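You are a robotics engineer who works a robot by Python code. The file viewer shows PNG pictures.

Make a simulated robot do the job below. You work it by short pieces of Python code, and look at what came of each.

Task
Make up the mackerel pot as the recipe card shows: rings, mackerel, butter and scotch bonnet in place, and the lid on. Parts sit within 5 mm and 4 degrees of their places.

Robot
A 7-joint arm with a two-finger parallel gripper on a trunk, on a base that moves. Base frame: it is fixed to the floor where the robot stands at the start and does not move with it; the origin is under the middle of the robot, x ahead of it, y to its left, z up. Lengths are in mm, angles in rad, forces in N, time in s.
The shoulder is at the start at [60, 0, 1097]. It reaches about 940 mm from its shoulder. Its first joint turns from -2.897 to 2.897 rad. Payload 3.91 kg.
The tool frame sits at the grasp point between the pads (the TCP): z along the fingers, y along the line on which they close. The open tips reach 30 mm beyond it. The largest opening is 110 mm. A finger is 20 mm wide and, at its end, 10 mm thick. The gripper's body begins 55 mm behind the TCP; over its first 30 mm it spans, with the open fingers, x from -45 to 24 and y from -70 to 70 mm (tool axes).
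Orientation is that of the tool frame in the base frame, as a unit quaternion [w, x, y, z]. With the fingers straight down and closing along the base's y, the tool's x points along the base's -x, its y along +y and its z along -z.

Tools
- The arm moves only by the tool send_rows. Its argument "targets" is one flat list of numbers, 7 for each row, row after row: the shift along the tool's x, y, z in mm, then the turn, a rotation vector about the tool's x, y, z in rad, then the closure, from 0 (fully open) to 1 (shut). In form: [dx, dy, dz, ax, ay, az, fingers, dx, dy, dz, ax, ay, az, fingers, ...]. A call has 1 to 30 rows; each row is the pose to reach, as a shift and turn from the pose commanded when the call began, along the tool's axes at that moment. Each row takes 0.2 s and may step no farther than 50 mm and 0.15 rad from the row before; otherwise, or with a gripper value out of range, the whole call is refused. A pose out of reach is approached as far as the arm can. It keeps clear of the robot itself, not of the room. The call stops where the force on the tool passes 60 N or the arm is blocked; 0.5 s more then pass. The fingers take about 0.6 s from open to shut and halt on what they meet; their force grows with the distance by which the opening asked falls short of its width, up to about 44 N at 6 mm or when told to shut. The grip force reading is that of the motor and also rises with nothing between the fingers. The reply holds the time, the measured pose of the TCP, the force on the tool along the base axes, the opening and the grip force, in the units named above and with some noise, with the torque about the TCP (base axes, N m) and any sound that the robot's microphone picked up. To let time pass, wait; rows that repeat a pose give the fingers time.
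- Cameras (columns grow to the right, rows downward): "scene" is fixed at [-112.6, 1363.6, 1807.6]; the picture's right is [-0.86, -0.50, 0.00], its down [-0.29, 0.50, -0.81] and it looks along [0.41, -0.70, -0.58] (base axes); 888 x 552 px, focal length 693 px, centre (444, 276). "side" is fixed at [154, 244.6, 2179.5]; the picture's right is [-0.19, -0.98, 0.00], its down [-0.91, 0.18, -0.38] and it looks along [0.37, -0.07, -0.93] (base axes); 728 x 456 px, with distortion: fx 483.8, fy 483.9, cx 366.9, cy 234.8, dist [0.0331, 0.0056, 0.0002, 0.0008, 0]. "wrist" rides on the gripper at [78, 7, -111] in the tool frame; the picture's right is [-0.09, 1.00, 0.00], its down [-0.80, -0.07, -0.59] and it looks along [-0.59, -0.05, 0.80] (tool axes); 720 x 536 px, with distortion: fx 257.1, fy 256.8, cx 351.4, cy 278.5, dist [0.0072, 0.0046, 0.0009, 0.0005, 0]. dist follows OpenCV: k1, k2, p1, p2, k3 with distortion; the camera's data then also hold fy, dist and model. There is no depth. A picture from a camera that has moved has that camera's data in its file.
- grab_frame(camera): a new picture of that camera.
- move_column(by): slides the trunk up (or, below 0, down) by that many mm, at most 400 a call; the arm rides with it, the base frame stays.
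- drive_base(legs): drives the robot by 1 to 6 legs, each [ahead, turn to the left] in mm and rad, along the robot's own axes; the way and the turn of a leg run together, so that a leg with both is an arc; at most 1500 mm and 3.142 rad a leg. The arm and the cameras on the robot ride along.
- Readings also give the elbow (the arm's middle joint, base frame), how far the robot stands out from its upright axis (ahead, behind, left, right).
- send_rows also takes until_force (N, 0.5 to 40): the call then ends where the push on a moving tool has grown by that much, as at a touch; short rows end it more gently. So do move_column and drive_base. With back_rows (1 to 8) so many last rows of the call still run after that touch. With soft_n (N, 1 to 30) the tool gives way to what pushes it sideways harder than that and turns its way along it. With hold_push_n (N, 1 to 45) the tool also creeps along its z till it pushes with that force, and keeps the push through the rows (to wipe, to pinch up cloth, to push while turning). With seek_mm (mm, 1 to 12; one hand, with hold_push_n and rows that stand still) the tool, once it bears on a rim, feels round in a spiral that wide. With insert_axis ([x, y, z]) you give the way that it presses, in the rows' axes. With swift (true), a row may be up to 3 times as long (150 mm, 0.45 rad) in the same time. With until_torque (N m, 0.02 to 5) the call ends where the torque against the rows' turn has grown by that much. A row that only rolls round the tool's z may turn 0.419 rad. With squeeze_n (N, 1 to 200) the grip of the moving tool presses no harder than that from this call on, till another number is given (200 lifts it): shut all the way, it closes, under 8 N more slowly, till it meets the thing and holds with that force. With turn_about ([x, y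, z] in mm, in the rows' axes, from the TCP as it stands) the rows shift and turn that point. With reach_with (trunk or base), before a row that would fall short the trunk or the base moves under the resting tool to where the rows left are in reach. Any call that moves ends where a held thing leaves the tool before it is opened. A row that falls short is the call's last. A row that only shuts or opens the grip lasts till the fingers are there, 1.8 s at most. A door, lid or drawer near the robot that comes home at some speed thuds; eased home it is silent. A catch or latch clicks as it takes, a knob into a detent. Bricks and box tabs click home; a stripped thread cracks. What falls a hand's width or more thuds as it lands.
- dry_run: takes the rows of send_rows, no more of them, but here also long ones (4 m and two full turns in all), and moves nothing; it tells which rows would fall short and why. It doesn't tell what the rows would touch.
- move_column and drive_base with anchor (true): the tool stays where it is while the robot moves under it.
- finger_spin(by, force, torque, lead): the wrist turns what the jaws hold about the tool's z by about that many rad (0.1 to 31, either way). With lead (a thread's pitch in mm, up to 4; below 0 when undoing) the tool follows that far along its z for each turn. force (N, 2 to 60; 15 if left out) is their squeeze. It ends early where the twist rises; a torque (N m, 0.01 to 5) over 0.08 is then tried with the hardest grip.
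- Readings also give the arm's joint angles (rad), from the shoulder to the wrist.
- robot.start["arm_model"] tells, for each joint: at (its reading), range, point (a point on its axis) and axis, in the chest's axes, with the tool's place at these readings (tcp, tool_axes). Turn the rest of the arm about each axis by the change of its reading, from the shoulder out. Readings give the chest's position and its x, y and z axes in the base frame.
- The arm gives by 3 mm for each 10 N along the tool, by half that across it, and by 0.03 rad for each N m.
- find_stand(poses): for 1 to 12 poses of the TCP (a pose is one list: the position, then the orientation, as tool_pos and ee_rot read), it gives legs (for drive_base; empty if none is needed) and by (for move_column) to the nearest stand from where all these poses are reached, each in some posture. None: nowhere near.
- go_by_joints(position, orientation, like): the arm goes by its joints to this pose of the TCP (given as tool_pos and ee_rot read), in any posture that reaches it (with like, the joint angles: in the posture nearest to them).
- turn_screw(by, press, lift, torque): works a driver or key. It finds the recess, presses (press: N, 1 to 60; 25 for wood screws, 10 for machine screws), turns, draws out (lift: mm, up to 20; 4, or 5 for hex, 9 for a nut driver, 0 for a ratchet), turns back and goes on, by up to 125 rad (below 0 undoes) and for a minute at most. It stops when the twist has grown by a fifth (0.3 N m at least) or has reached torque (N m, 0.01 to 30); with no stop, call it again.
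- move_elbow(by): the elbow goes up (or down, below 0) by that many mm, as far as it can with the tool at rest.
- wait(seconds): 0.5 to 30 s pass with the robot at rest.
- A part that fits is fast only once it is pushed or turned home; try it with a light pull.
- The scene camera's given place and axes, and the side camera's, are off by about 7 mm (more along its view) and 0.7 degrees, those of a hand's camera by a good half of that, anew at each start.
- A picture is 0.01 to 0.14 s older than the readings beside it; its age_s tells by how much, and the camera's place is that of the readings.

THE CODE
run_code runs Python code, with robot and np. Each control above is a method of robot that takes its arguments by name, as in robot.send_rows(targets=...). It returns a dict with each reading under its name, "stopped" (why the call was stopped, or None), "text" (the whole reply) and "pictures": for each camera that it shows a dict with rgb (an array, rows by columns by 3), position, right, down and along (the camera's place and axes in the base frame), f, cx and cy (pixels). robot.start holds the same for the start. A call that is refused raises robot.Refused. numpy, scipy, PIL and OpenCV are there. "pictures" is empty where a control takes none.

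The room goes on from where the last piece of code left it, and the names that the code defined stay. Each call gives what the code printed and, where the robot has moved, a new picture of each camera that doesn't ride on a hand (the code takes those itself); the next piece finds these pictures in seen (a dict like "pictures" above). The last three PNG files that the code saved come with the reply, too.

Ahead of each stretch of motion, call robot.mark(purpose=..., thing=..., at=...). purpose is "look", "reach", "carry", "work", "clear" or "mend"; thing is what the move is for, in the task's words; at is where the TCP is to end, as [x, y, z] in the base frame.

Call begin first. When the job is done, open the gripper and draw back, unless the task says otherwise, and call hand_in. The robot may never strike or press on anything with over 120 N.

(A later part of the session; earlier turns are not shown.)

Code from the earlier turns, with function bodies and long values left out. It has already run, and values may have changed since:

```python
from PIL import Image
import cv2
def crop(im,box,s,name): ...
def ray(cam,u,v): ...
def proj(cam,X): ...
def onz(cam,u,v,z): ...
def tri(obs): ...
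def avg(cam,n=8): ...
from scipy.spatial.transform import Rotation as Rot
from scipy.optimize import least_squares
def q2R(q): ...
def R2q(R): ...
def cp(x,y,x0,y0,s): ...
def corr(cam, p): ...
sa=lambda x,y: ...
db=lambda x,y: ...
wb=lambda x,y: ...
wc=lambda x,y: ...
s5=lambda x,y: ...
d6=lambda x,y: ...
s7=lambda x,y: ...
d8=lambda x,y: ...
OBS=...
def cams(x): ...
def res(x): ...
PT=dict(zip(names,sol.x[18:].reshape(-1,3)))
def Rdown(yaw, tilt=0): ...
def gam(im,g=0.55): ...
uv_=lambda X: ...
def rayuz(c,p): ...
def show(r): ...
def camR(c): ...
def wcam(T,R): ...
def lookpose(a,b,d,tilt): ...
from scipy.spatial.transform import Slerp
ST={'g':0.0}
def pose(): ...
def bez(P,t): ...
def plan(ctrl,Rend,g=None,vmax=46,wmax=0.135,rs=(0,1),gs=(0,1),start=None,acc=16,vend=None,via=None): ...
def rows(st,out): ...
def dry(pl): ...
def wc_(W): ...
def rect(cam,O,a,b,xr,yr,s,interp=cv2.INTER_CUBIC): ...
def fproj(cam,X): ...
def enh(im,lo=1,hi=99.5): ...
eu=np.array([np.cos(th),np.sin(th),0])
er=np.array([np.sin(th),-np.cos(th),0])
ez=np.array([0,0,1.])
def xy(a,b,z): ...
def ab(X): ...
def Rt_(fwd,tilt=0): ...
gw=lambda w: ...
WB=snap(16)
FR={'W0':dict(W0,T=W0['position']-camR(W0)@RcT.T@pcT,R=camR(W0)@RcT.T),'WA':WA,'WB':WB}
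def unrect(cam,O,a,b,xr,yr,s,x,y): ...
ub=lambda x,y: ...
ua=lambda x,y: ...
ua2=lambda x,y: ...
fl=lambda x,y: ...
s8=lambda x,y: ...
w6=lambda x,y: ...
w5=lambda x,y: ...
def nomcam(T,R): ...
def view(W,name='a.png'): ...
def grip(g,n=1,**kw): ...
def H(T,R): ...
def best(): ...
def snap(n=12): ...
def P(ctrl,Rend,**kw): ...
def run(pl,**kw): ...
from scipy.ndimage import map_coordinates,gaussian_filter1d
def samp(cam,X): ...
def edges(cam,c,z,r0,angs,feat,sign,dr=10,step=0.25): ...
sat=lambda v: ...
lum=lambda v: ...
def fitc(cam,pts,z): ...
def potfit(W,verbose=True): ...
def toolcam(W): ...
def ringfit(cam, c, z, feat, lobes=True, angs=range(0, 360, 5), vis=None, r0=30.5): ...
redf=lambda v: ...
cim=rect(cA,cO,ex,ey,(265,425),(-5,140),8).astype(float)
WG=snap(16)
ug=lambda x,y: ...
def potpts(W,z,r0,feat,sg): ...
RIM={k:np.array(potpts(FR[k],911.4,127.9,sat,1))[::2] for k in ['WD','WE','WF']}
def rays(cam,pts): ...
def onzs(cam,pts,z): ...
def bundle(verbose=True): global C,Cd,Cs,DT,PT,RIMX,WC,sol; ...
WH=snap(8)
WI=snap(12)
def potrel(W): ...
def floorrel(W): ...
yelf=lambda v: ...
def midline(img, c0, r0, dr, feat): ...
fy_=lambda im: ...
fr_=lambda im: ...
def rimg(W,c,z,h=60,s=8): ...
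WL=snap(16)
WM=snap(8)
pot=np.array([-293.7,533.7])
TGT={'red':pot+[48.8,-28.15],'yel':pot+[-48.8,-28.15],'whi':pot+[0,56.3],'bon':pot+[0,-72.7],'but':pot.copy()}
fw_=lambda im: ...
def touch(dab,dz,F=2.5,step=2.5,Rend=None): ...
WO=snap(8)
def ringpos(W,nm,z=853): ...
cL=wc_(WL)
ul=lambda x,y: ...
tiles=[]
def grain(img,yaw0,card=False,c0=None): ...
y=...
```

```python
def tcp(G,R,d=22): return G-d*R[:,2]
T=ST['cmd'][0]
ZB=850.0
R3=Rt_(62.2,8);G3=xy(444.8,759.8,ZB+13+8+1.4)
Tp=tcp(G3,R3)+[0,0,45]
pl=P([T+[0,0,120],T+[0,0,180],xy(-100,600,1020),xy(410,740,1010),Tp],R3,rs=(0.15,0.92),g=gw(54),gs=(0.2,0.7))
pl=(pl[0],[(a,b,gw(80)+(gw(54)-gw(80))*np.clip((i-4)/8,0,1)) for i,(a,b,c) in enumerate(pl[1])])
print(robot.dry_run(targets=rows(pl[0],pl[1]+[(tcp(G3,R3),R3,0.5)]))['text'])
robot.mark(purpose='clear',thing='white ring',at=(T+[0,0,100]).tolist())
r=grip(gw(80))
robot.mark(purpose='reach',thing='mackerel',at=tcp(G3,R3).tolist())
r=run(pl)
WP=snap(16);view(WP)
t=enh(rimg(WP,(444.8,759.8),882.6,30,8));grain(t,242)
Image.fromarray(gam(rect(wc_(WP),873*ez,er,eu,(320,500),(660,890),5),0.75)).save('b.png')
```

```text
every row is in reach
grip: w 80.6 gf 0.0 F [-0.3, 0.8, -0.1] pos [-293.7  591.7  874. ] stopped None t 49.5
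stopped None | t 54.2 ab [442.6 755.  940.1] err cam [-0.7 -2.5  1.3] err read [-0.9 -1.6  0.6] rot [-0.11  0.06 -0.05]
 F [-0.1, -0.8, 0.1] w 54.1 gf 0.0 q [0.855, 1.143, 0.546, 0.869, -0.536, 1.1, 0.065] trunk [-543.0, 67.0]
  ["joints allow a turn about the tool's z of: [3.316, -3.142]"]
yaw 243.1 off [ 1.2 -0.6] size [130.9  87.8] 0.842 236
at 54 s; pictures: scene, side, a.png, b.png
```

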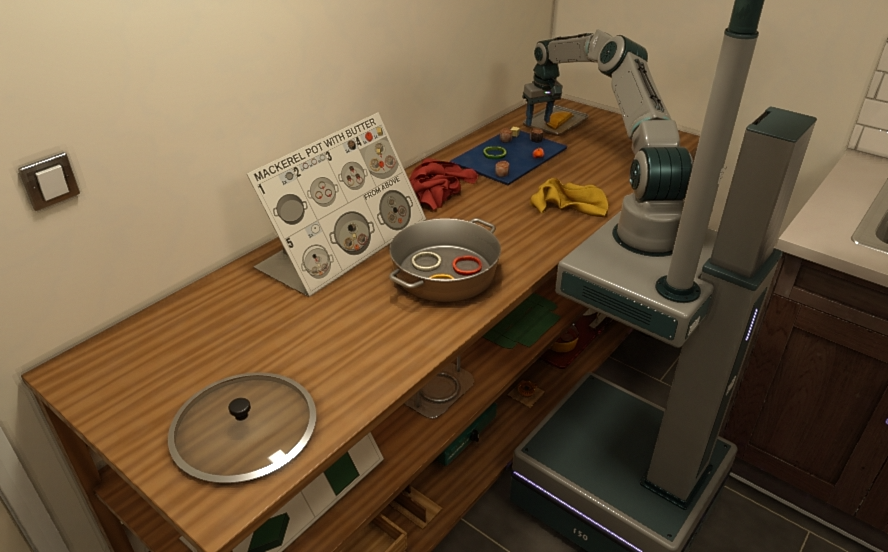

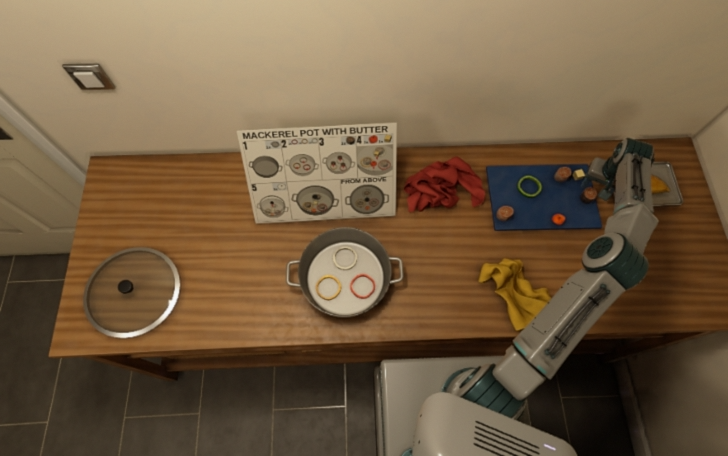

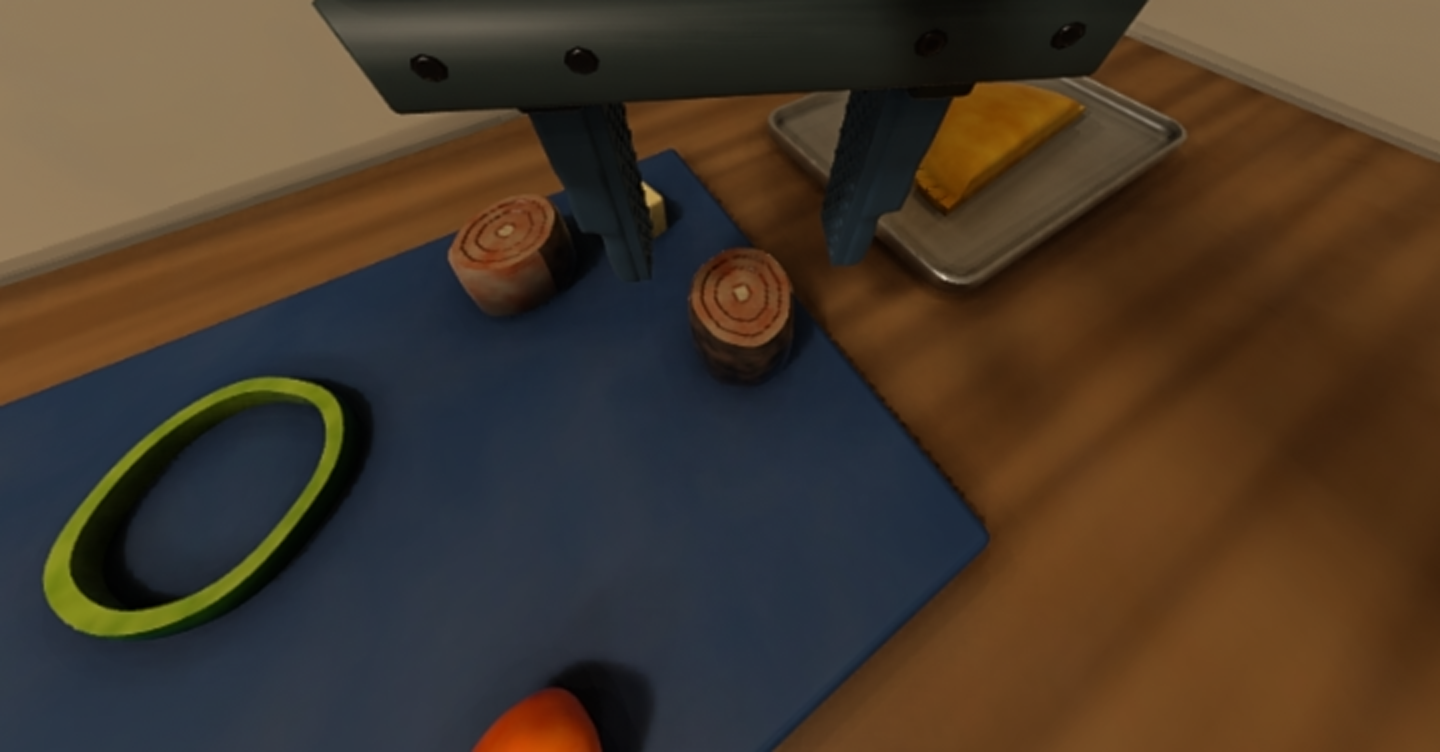

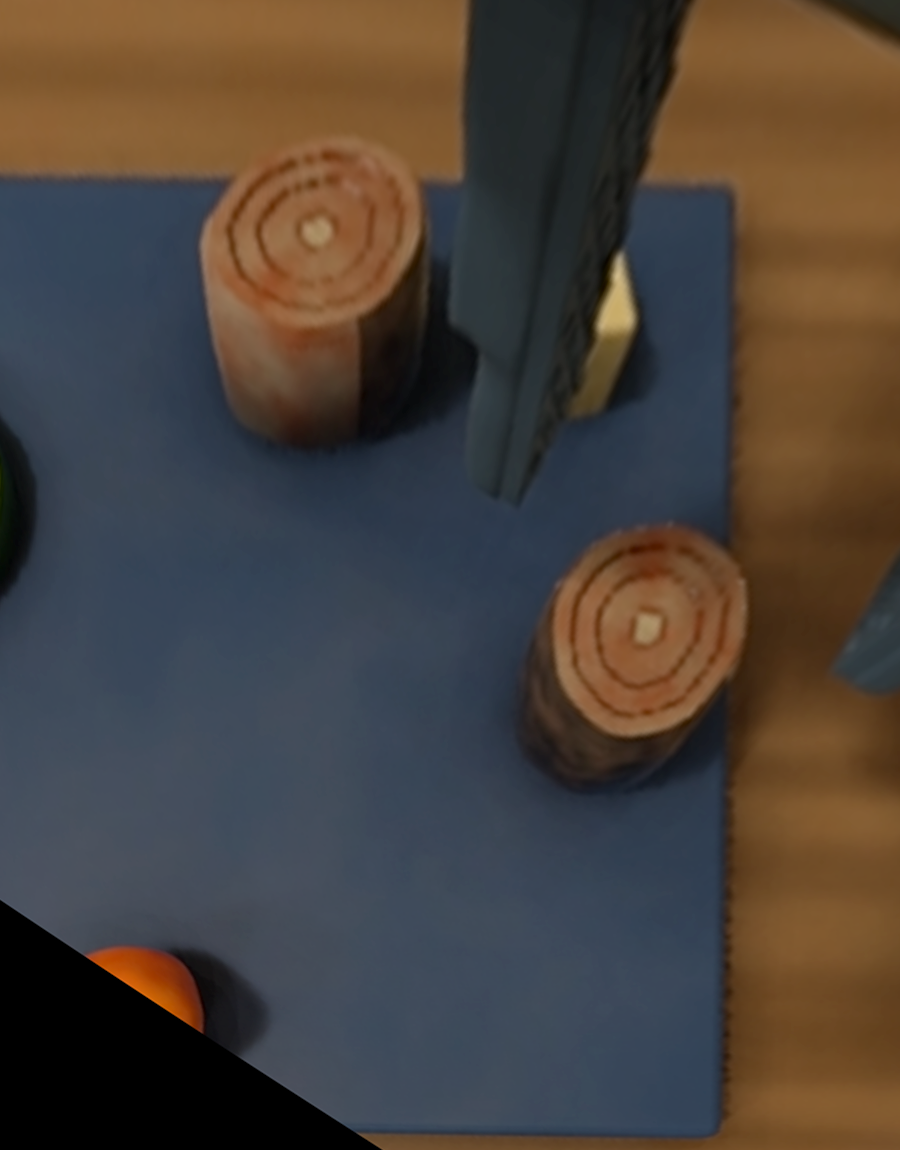

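```python
R3=Rt_(62.3,8);Tg=tcp(G3,R3)+1.6*er+0.5*eu-0.7*ez
r=run(P([Tg+[0,0,20],Tg],R3,acc=12))
r=grip(1,squeeze_n=7)
WQ=snap(12);view(WQ)
y,off,sz=grain(enh(rimg(WQ,(445,759.8),882.6,30,8)),242)
print(ab(WQ['T']+22*WQ['R'][:,2]))
```

```text
stopped None | t 55.5 ab [443.9 757.2 894.9] err cam [-1.2 -0.6  1.7] err read [-1.  -0.3  1.1] rot [-0.19 -0.07 -0.1 ]
 F [-0.1, 0.5, 0.1] w 54.1 gf 0.1 q [0.846, 1.204, 0.522, 0.871, -0.543, 1.031, 0.068] trunk [-543.0, 67.0]
  ["joints allow a turn about the tool's z of: [3.316, -3.142]"]
grip: w 33.3 gf 5.8 F [1.1, -0.2, 0.9] pos [445.  757.  894.5] stopped None t 57.2
yaw 242.4 off [1.1 0.4] size [131.2  87.7] 0.814 240
[445.78 759.86 872.88]
at 57 s; pictures: scene, side, a.png
```

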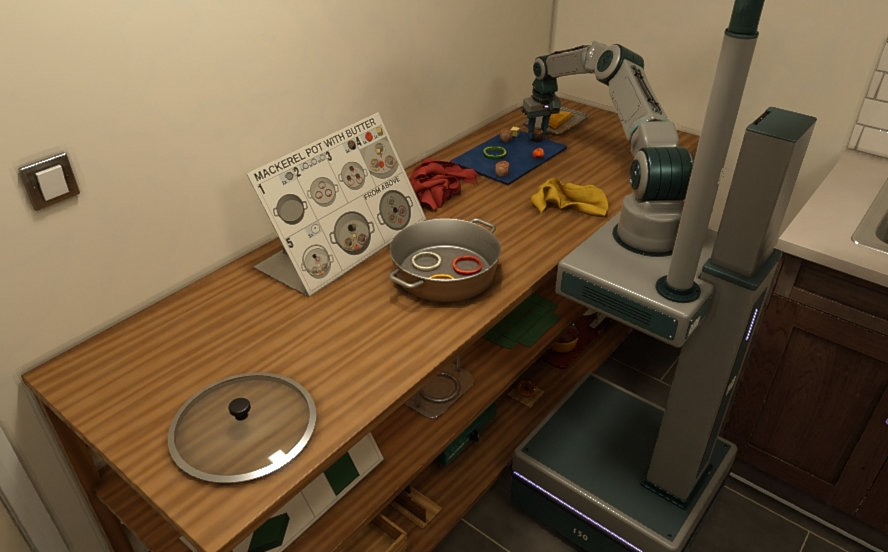

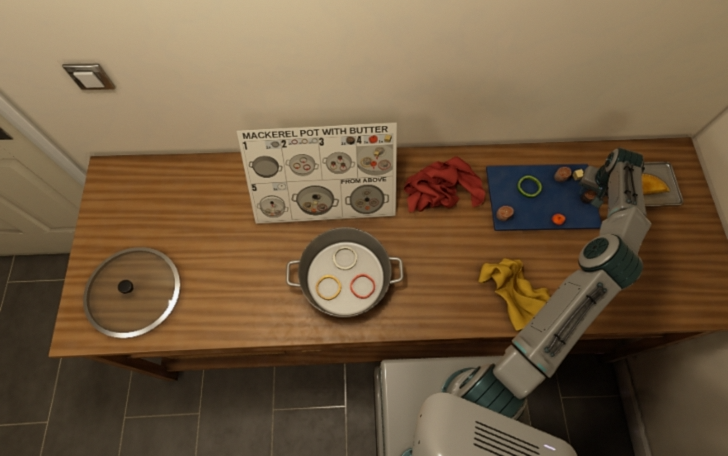

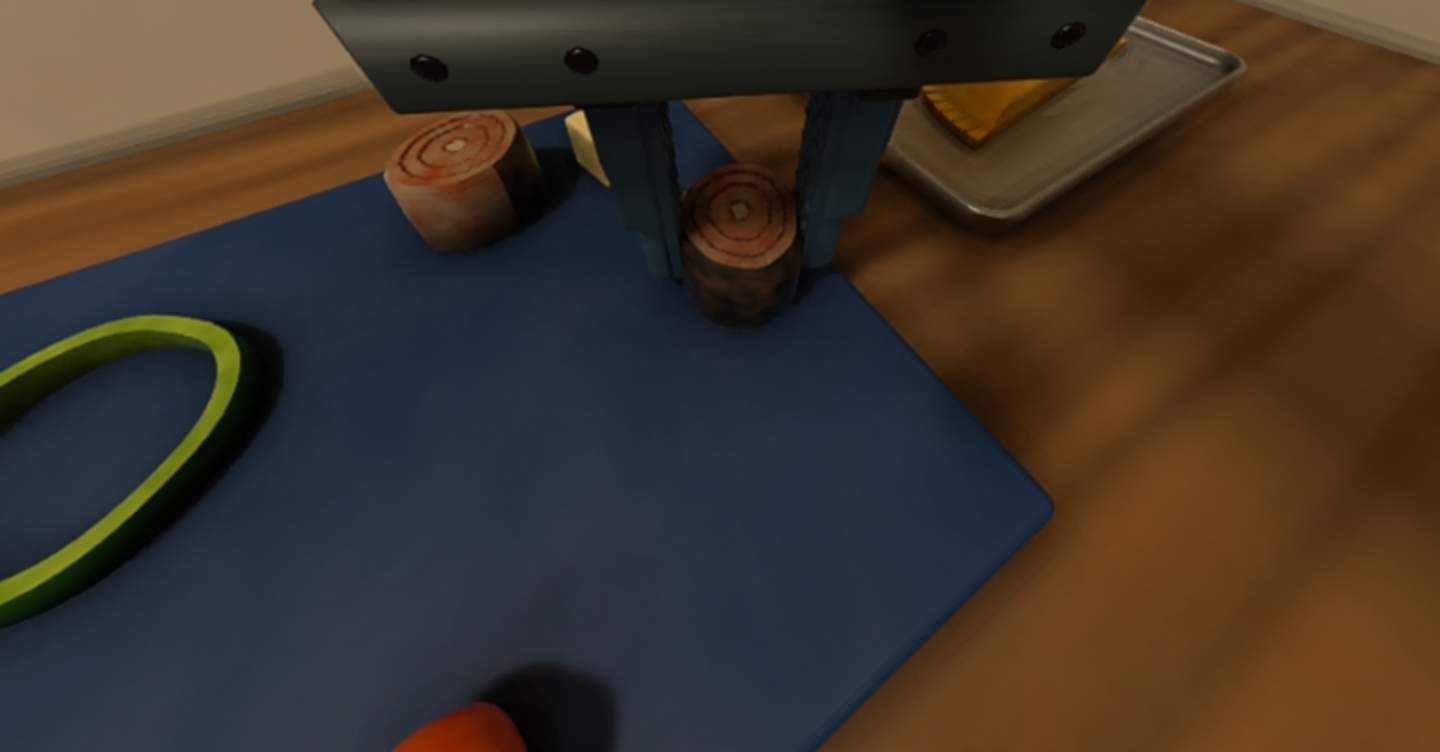

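```python
T=ST['cmd'][0]
Rq=Rt_(180.8,8);Tq=tcp(xy(TGT['yel'][0]+0.5,TGT['yel'][1],879),Rq)
pl=P([T+[0,0,170]-10*eu,xy(300,680,1040),xy(-250,520,1040),Tq+[0,0,180],Tq+[0,0,130],Tq],Rq,rs=(0.08,0.8))
dry(pl);print([ab(o[0]).round().tolist() for o in pl[1]])
robot.mark(purpose='carry',thing='mackerel',at=(Tq-[0,0,13]).tolist())
r=run(pl)
WR=snap(12);view(WR)
def inhand(W,h,yaw):
    G=ab(W['T']+22*W['R'][:,2]);y,off,sz=grain(enh(rimg(W,G,G[2]+h,30,8)),yaw);print(' G',G,'top at',G[:2]+off);return G[:2]+off,y
m,y=inhand(WR,9.7,0);fl_=floorrel(WR);print('rel',m-fl_[:2])
Image.fromarray(rect(wc_(WR),853*ez,er,eu,(pot[0]-130,pot[0]+130),(pot[1]-130,pot[1]+130),4)).save('c.png')
```

```text
25 rows: every row is in reach
[[444.0, 756.0, 911.0], [437.0, 751.0, 944.0], [412.0, 739.0, 978.0], [375.0, 724.0, 1000.0], [333.0, 709.0, 1013.0], [291.0, 694.0, 1022.0], [250.0, 680.0, 1028.0], [211.0, 667.0, 1032.0], [173.0, 654.0, 1036.0], [136.0, 642.0, 1038.0], [101.0, 631.0, 1041.0], [66.0, 620.0, 1042.0], [29.0, 609.0, 1044.0], [-7.0, 598.0, 1045.0], [-45.0, 587.0, 1046.0], [-88.0, 574.0, 1047.0], [-130.0, 562.0, 1047.0], [-174.0, 549.0, 1046.0], [-219.0, 537.0, 1043.0], [-262.0, 525.0, 1037.0], [-305.0, 514.0, 1023.0], [-332.0, 507.0, 989.0], [-338.0, 506.0, 945.0], [-339.0, 506.0, 915.0], [-339.0, 506.0, 901.0]]
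stopped None | t 62.7 ab [-339.9  504.2  900.3] err cam [-1.3  0.3 -0.6] err read [-0.7 -3.  -0.4] rot [-0.07 -0.17 -0.15]
 F [0.5, 1.0, -0.1] w 33.3 gf 6.3 q [-0.127, 0.817, 0.85, 1.995, -0.901, 0.628, -0.054] trunk [-543.0, 67.0]
  ["joints allow a turn about the tool's z of: [4.712, -3.142]"]
yaw 0.4 off [-0.5  0.1] size [130.6  87.8] 0.816 223
 G [-342.96  504.28  878.51] top at [-343.45  504.34]
floor in this view [-294.23  533.    847.33] 64 0.25
rel [-49.22 -28.66]
at 63 s; pictures: scene, side, a.png, c.png
```

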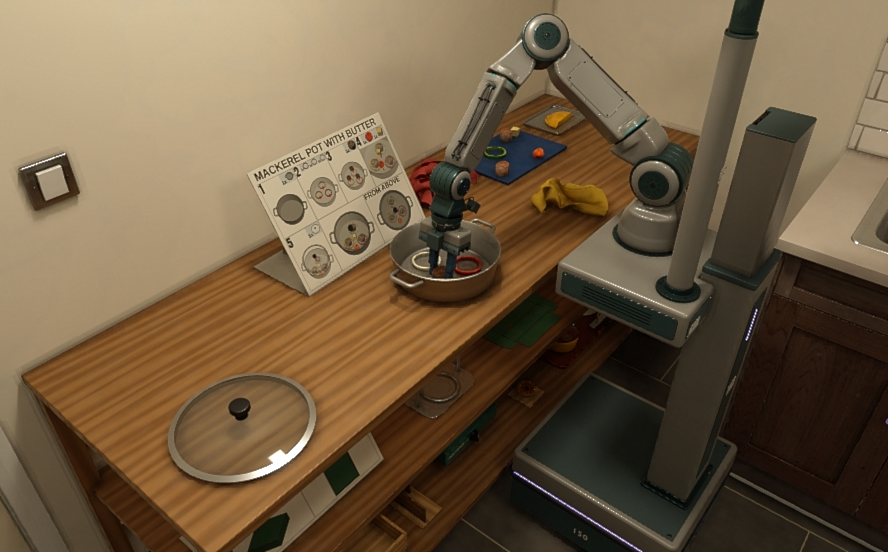

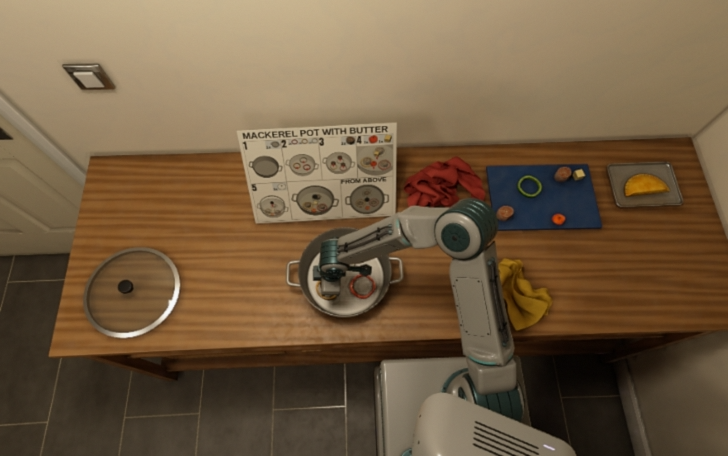

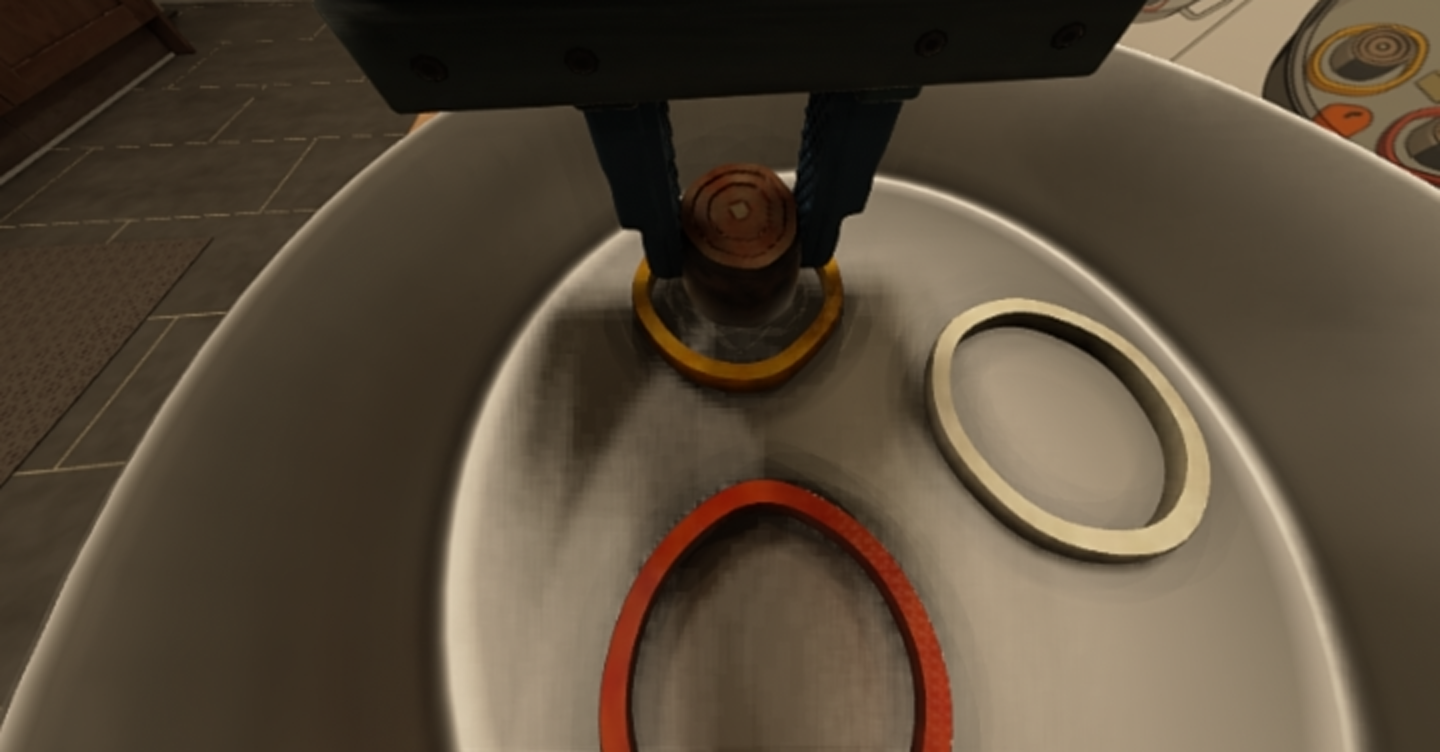

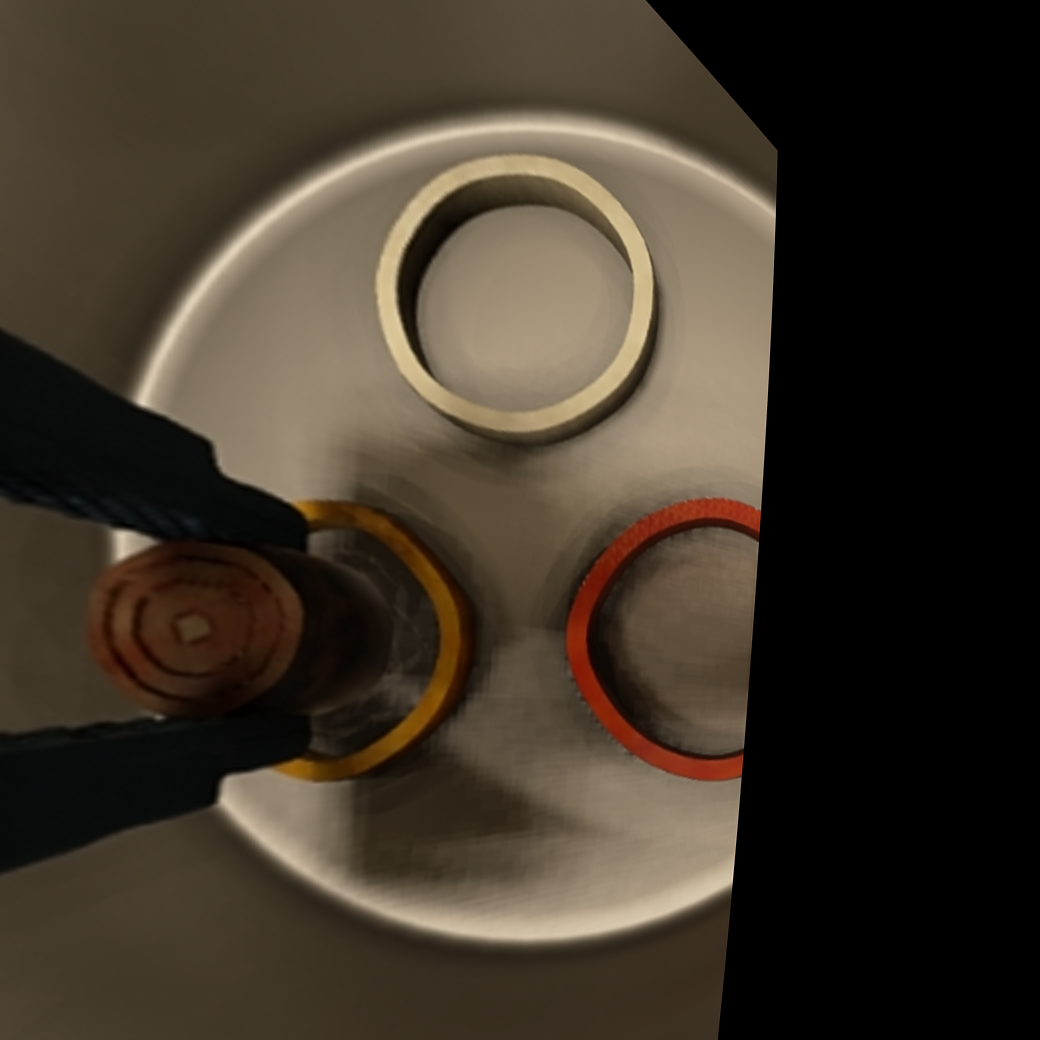

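```python
r=touch((0.3,0.3),19,F=2.0)
WS=snap(8);m,y=inhand(WS,9.7,0);fl_=floorrel(WS);print('rel',m-fl_[:2])
view(WS,'b.png')
```

```text
stopped stopped in row 8: the force on the tool changed by as much as was asked; the commanded pose now lies on the row's line, as far along as the tool got | t 64.8 ab [-340.2  507.   886.9] err cam [-1.7  1.4  4.8] err read [-1.5  0.7  5.3] rot [-0.05 -0.17 -0.13]
 F [-0.2, 0.0, 1.6] w 33.7 gf 5.6 q [-0.148, 0.838, 0.819, 1.991, -0.925, 0.602, -0.038] trunk [-543.0, 67.0]
  ["joints allow a turn about the tool's z of: [4.712, -3.142]", "stopped in row 8: the force on the tool changed by as much as was asked; the commanded pose now lies on the row's line, as far along as the tool got"]
yaw 0.6 off [-0.6  0.1] size [131.7  88. ] 0.813 213
 G [-343.28  506.99  865.07] top at [-343.93  507.12]
floor in this view [-294.29  534.2   847.56] 61 0.26
rel [-49.64 -27.08]
at 65 s; pictures: scene, side, b.png
```

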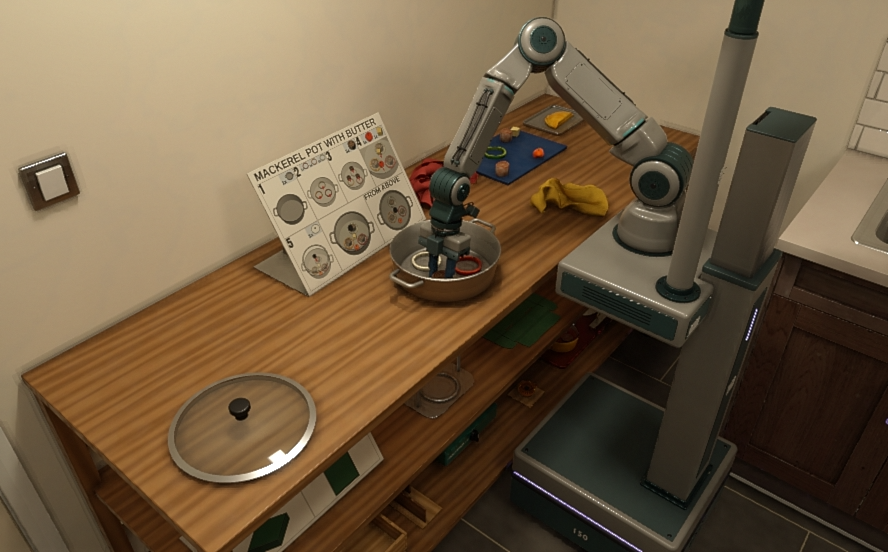

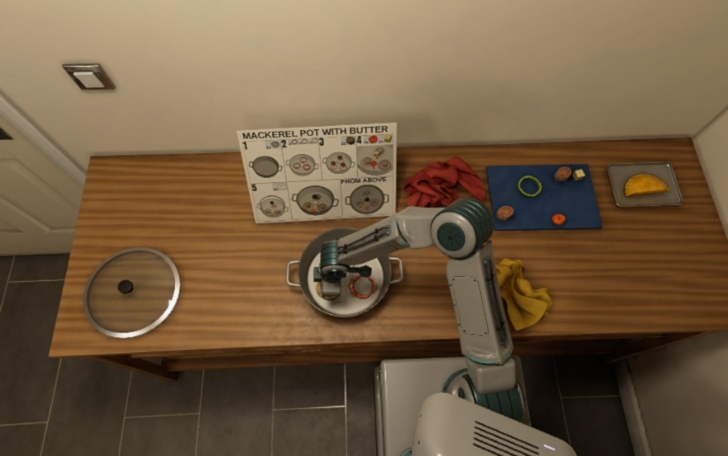

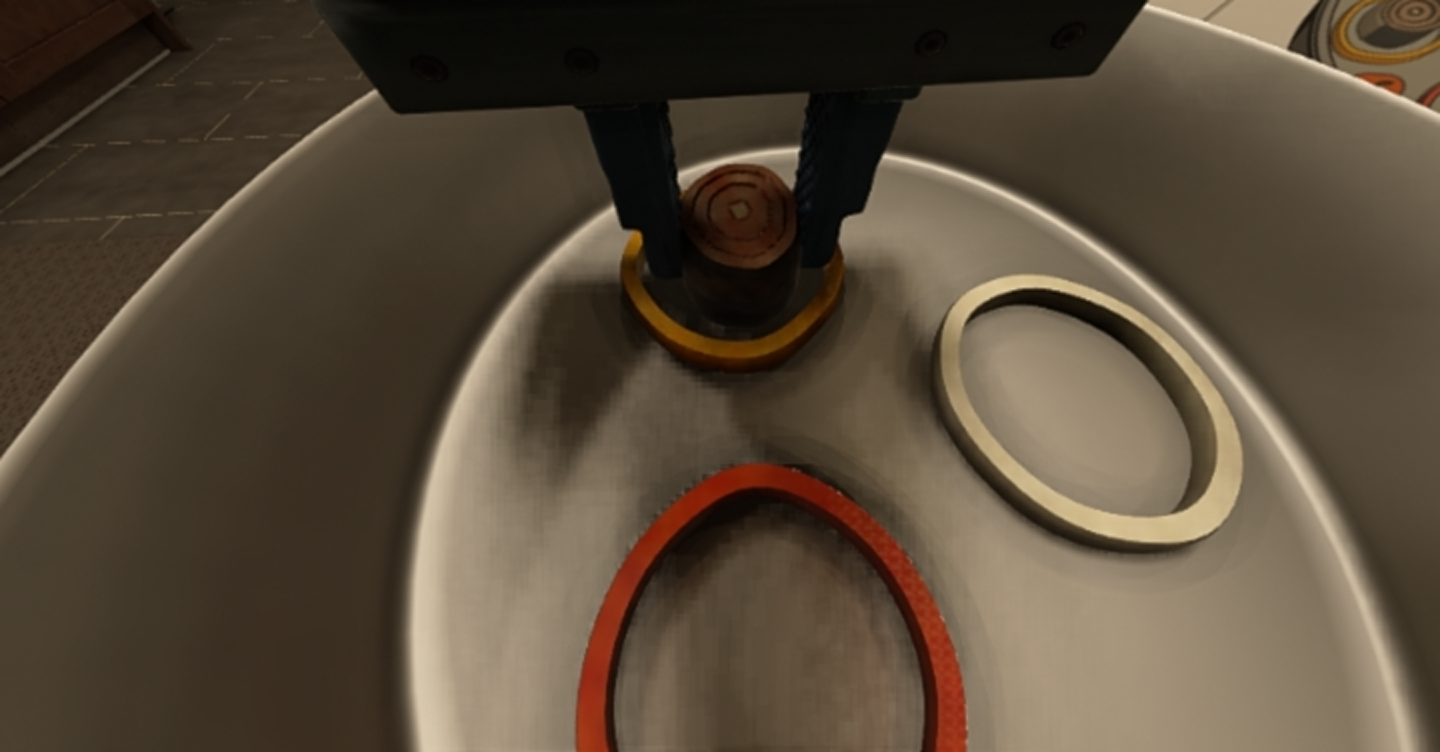

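```python
T=ST['cmd'][0]
R1_=Rt_(186,0);G1=xy(186.6,709.9,ZB+13+8.5)
Tp=tcp(G1,R1_)+[0,0,40]
robot.mark(purpose='clear',thing='mackerel',at=(T+[0,0,100]).tolist())
r=grip(gw(52))
pl=P([T+[0,0,110],T+[0,0,165],xy(-150,560,1020),xy(170,700,1010),Tp],R1_,rs=(0.15,0.92))
dry(pl)
robot.mark(purpose='reach',thing='mackerel',at=tcp(G1,R1_).tolist())
r=run(pl)
WT=snap(12);view(WT)
y,off,sz=grain(enh(rimg(WT,(186.6,709.9),882.3,30,8)),6);print(ab(WT['T']))
```

```text
grip: w 51.7 gf 0.0 F [0.0, 0.2, 0.4] pos [-338.7  506.2  886.3] stopped None t 65.4
17 rows: every row is in reach
stopped None | t 69.3 ab [186.  710.  935.8] err cam [-0.2  0.1  2.2] err read [-1.   0.1  2.5] rot [-0.1  -0.1  -0.18]
 F [-0.4, -0.1, 0.2] w 51.7 gf 0.0 q [0.925, 0.981, 0.972, 1.606, -0.906, 1.061, -1.358] trunk [-543.0, 67.0]
  ["joints allow a turn about the tool's z of: [5.76, -1.745]"]
yaw 6.4 off [-2.1 -0.6] size [131.7  88. ] 0.837 237
[186.01 710.01 935.84]
at 69 s; pictures: scene, side, a.png
```

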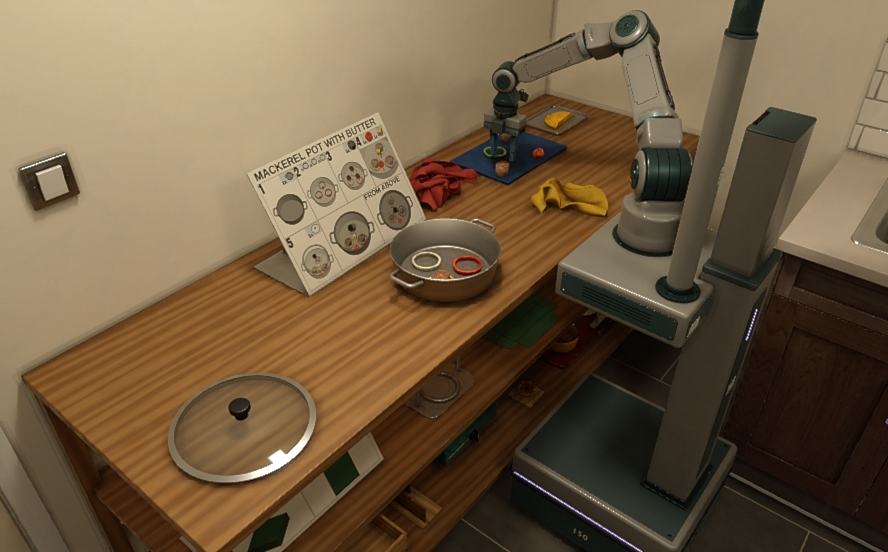

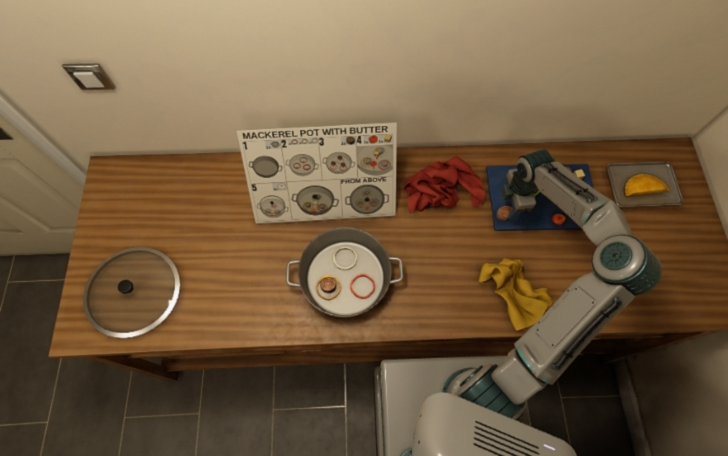

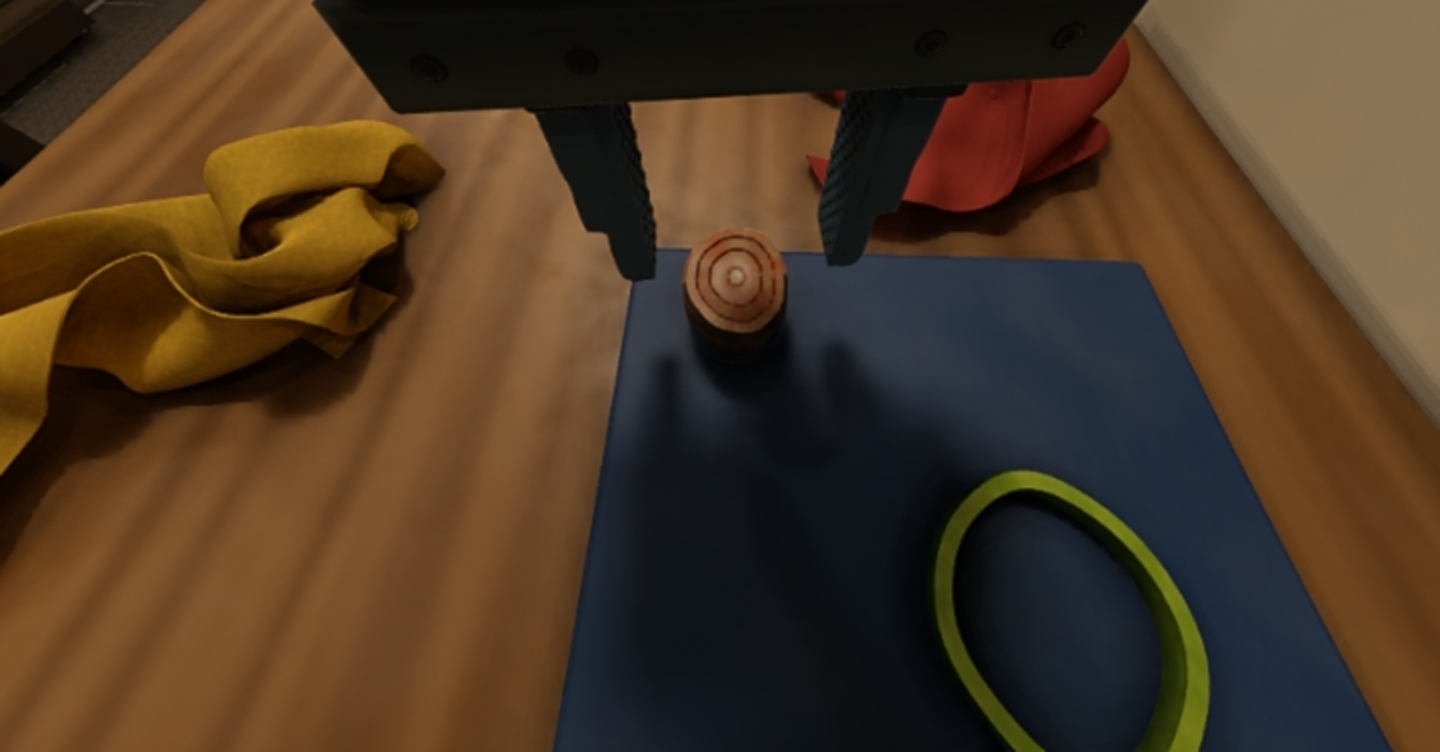

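```python
ST['cmd']=(ST['cmd'][0]+1.5*ez,ST['cmd'][1])
Tg=tcp(G1,R1_)-0.8*er-0.5*eu
r=run(P([Tg+[0,0,20],Tg],R1_,acc=12))
r=grip(1,squeeze_n=7)
WU=snap(12);view(WU,'b.png')
h1=882.3-(WU['T'][2]-22);m,y=inhand(WU,h1,6);print('h',h1)
assert 30<r['gripper_width']<38
T=ST['cmd'][0]
Rq=Rt_(186+0.9-y,0);Tq=tcp(xy(TGT['whi'][0]+1,TGT['whi'][1]-0.3,875),Rq)
pl=P([T+[0,0,150],xy(100,650,1030),xy(-220,570,1030),Tq+[0,0,170],Tq+[0,0,120],Tq],Rq,rs=(0.08,0.8))
dry(pl)
robot.mark(purpose='carry',thing='mackerel',at=(Tq-[0,0,11]).tolist())
r=run(pl)
WV=snap(12);view(WV)
m,y=inhand(WV,h1,0);fl_=floorrel(WV);print('rel',m-fl_[:2])
Image.fromarray(rect(wc_(WV),853*ez,er,eu,(pot[0]-130,pot[0]+130),(pot[1]-130,pot[1]+130),4)).save('c.png')
```

```text
stopped None | t 70.2 ab [184.8 709.8 893.5] err cam [-0.5  1.5 -0.1] err read [-1.5 -0.6  0.1] rot [-0.07 -0.03 -0.3 ]
 F [0.4, -0.5, -0.8] w 51.7 gf 0.0 q [0.895, 1.033, 0.915, 1.618, -0.949, 0.991, -1.33] trunk [-543.0, 67.0]
  ["joints allow a turn about the tool's z of: [5.76, -1.745]"]
grip: w 33.7 gf 5.3 F [0.8, 0.3, -0.1] pos [186.  708.9 893.7] stopped None t 71.8
yaw 6.3 off [-0.8  0.1] size [132.2  87.8] 0.816 227
 G [185.93 709.27 871.77] top at [185.09 709.32]
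h 10.527141113272137
17 rows: every row is in reach
stopped None | t 75.7 ab [-294.6  589.4  895.5] err cam [-1.9  0.1 -1.9] err read [-1.9 -0.8 -1. ] rot [-0.22  0.03 -0.2 ]
 F [-0.3, -0.4, 0.3] w 33.7 gf 5.5 q [-0.037, 0.918, 0.853, 1.799, -0.902, 0.869, -0.25] trunk [-543.0, 67.0]
  ["joints allow a turn about the tool's z of: [4.712, -2.967]"]
yaw 2.3 off [-1.   0.1] size [133.   88.3] 0.806 207
 G [-294.49  589.37  873.55] top at [-295.46  589.51]
floor in this view [-294.28  534.39  847.12] 68 0.11
rel [-1.18 55.12]
at 76 s; pictures: scene, side, b.png, a.png, c.png
```

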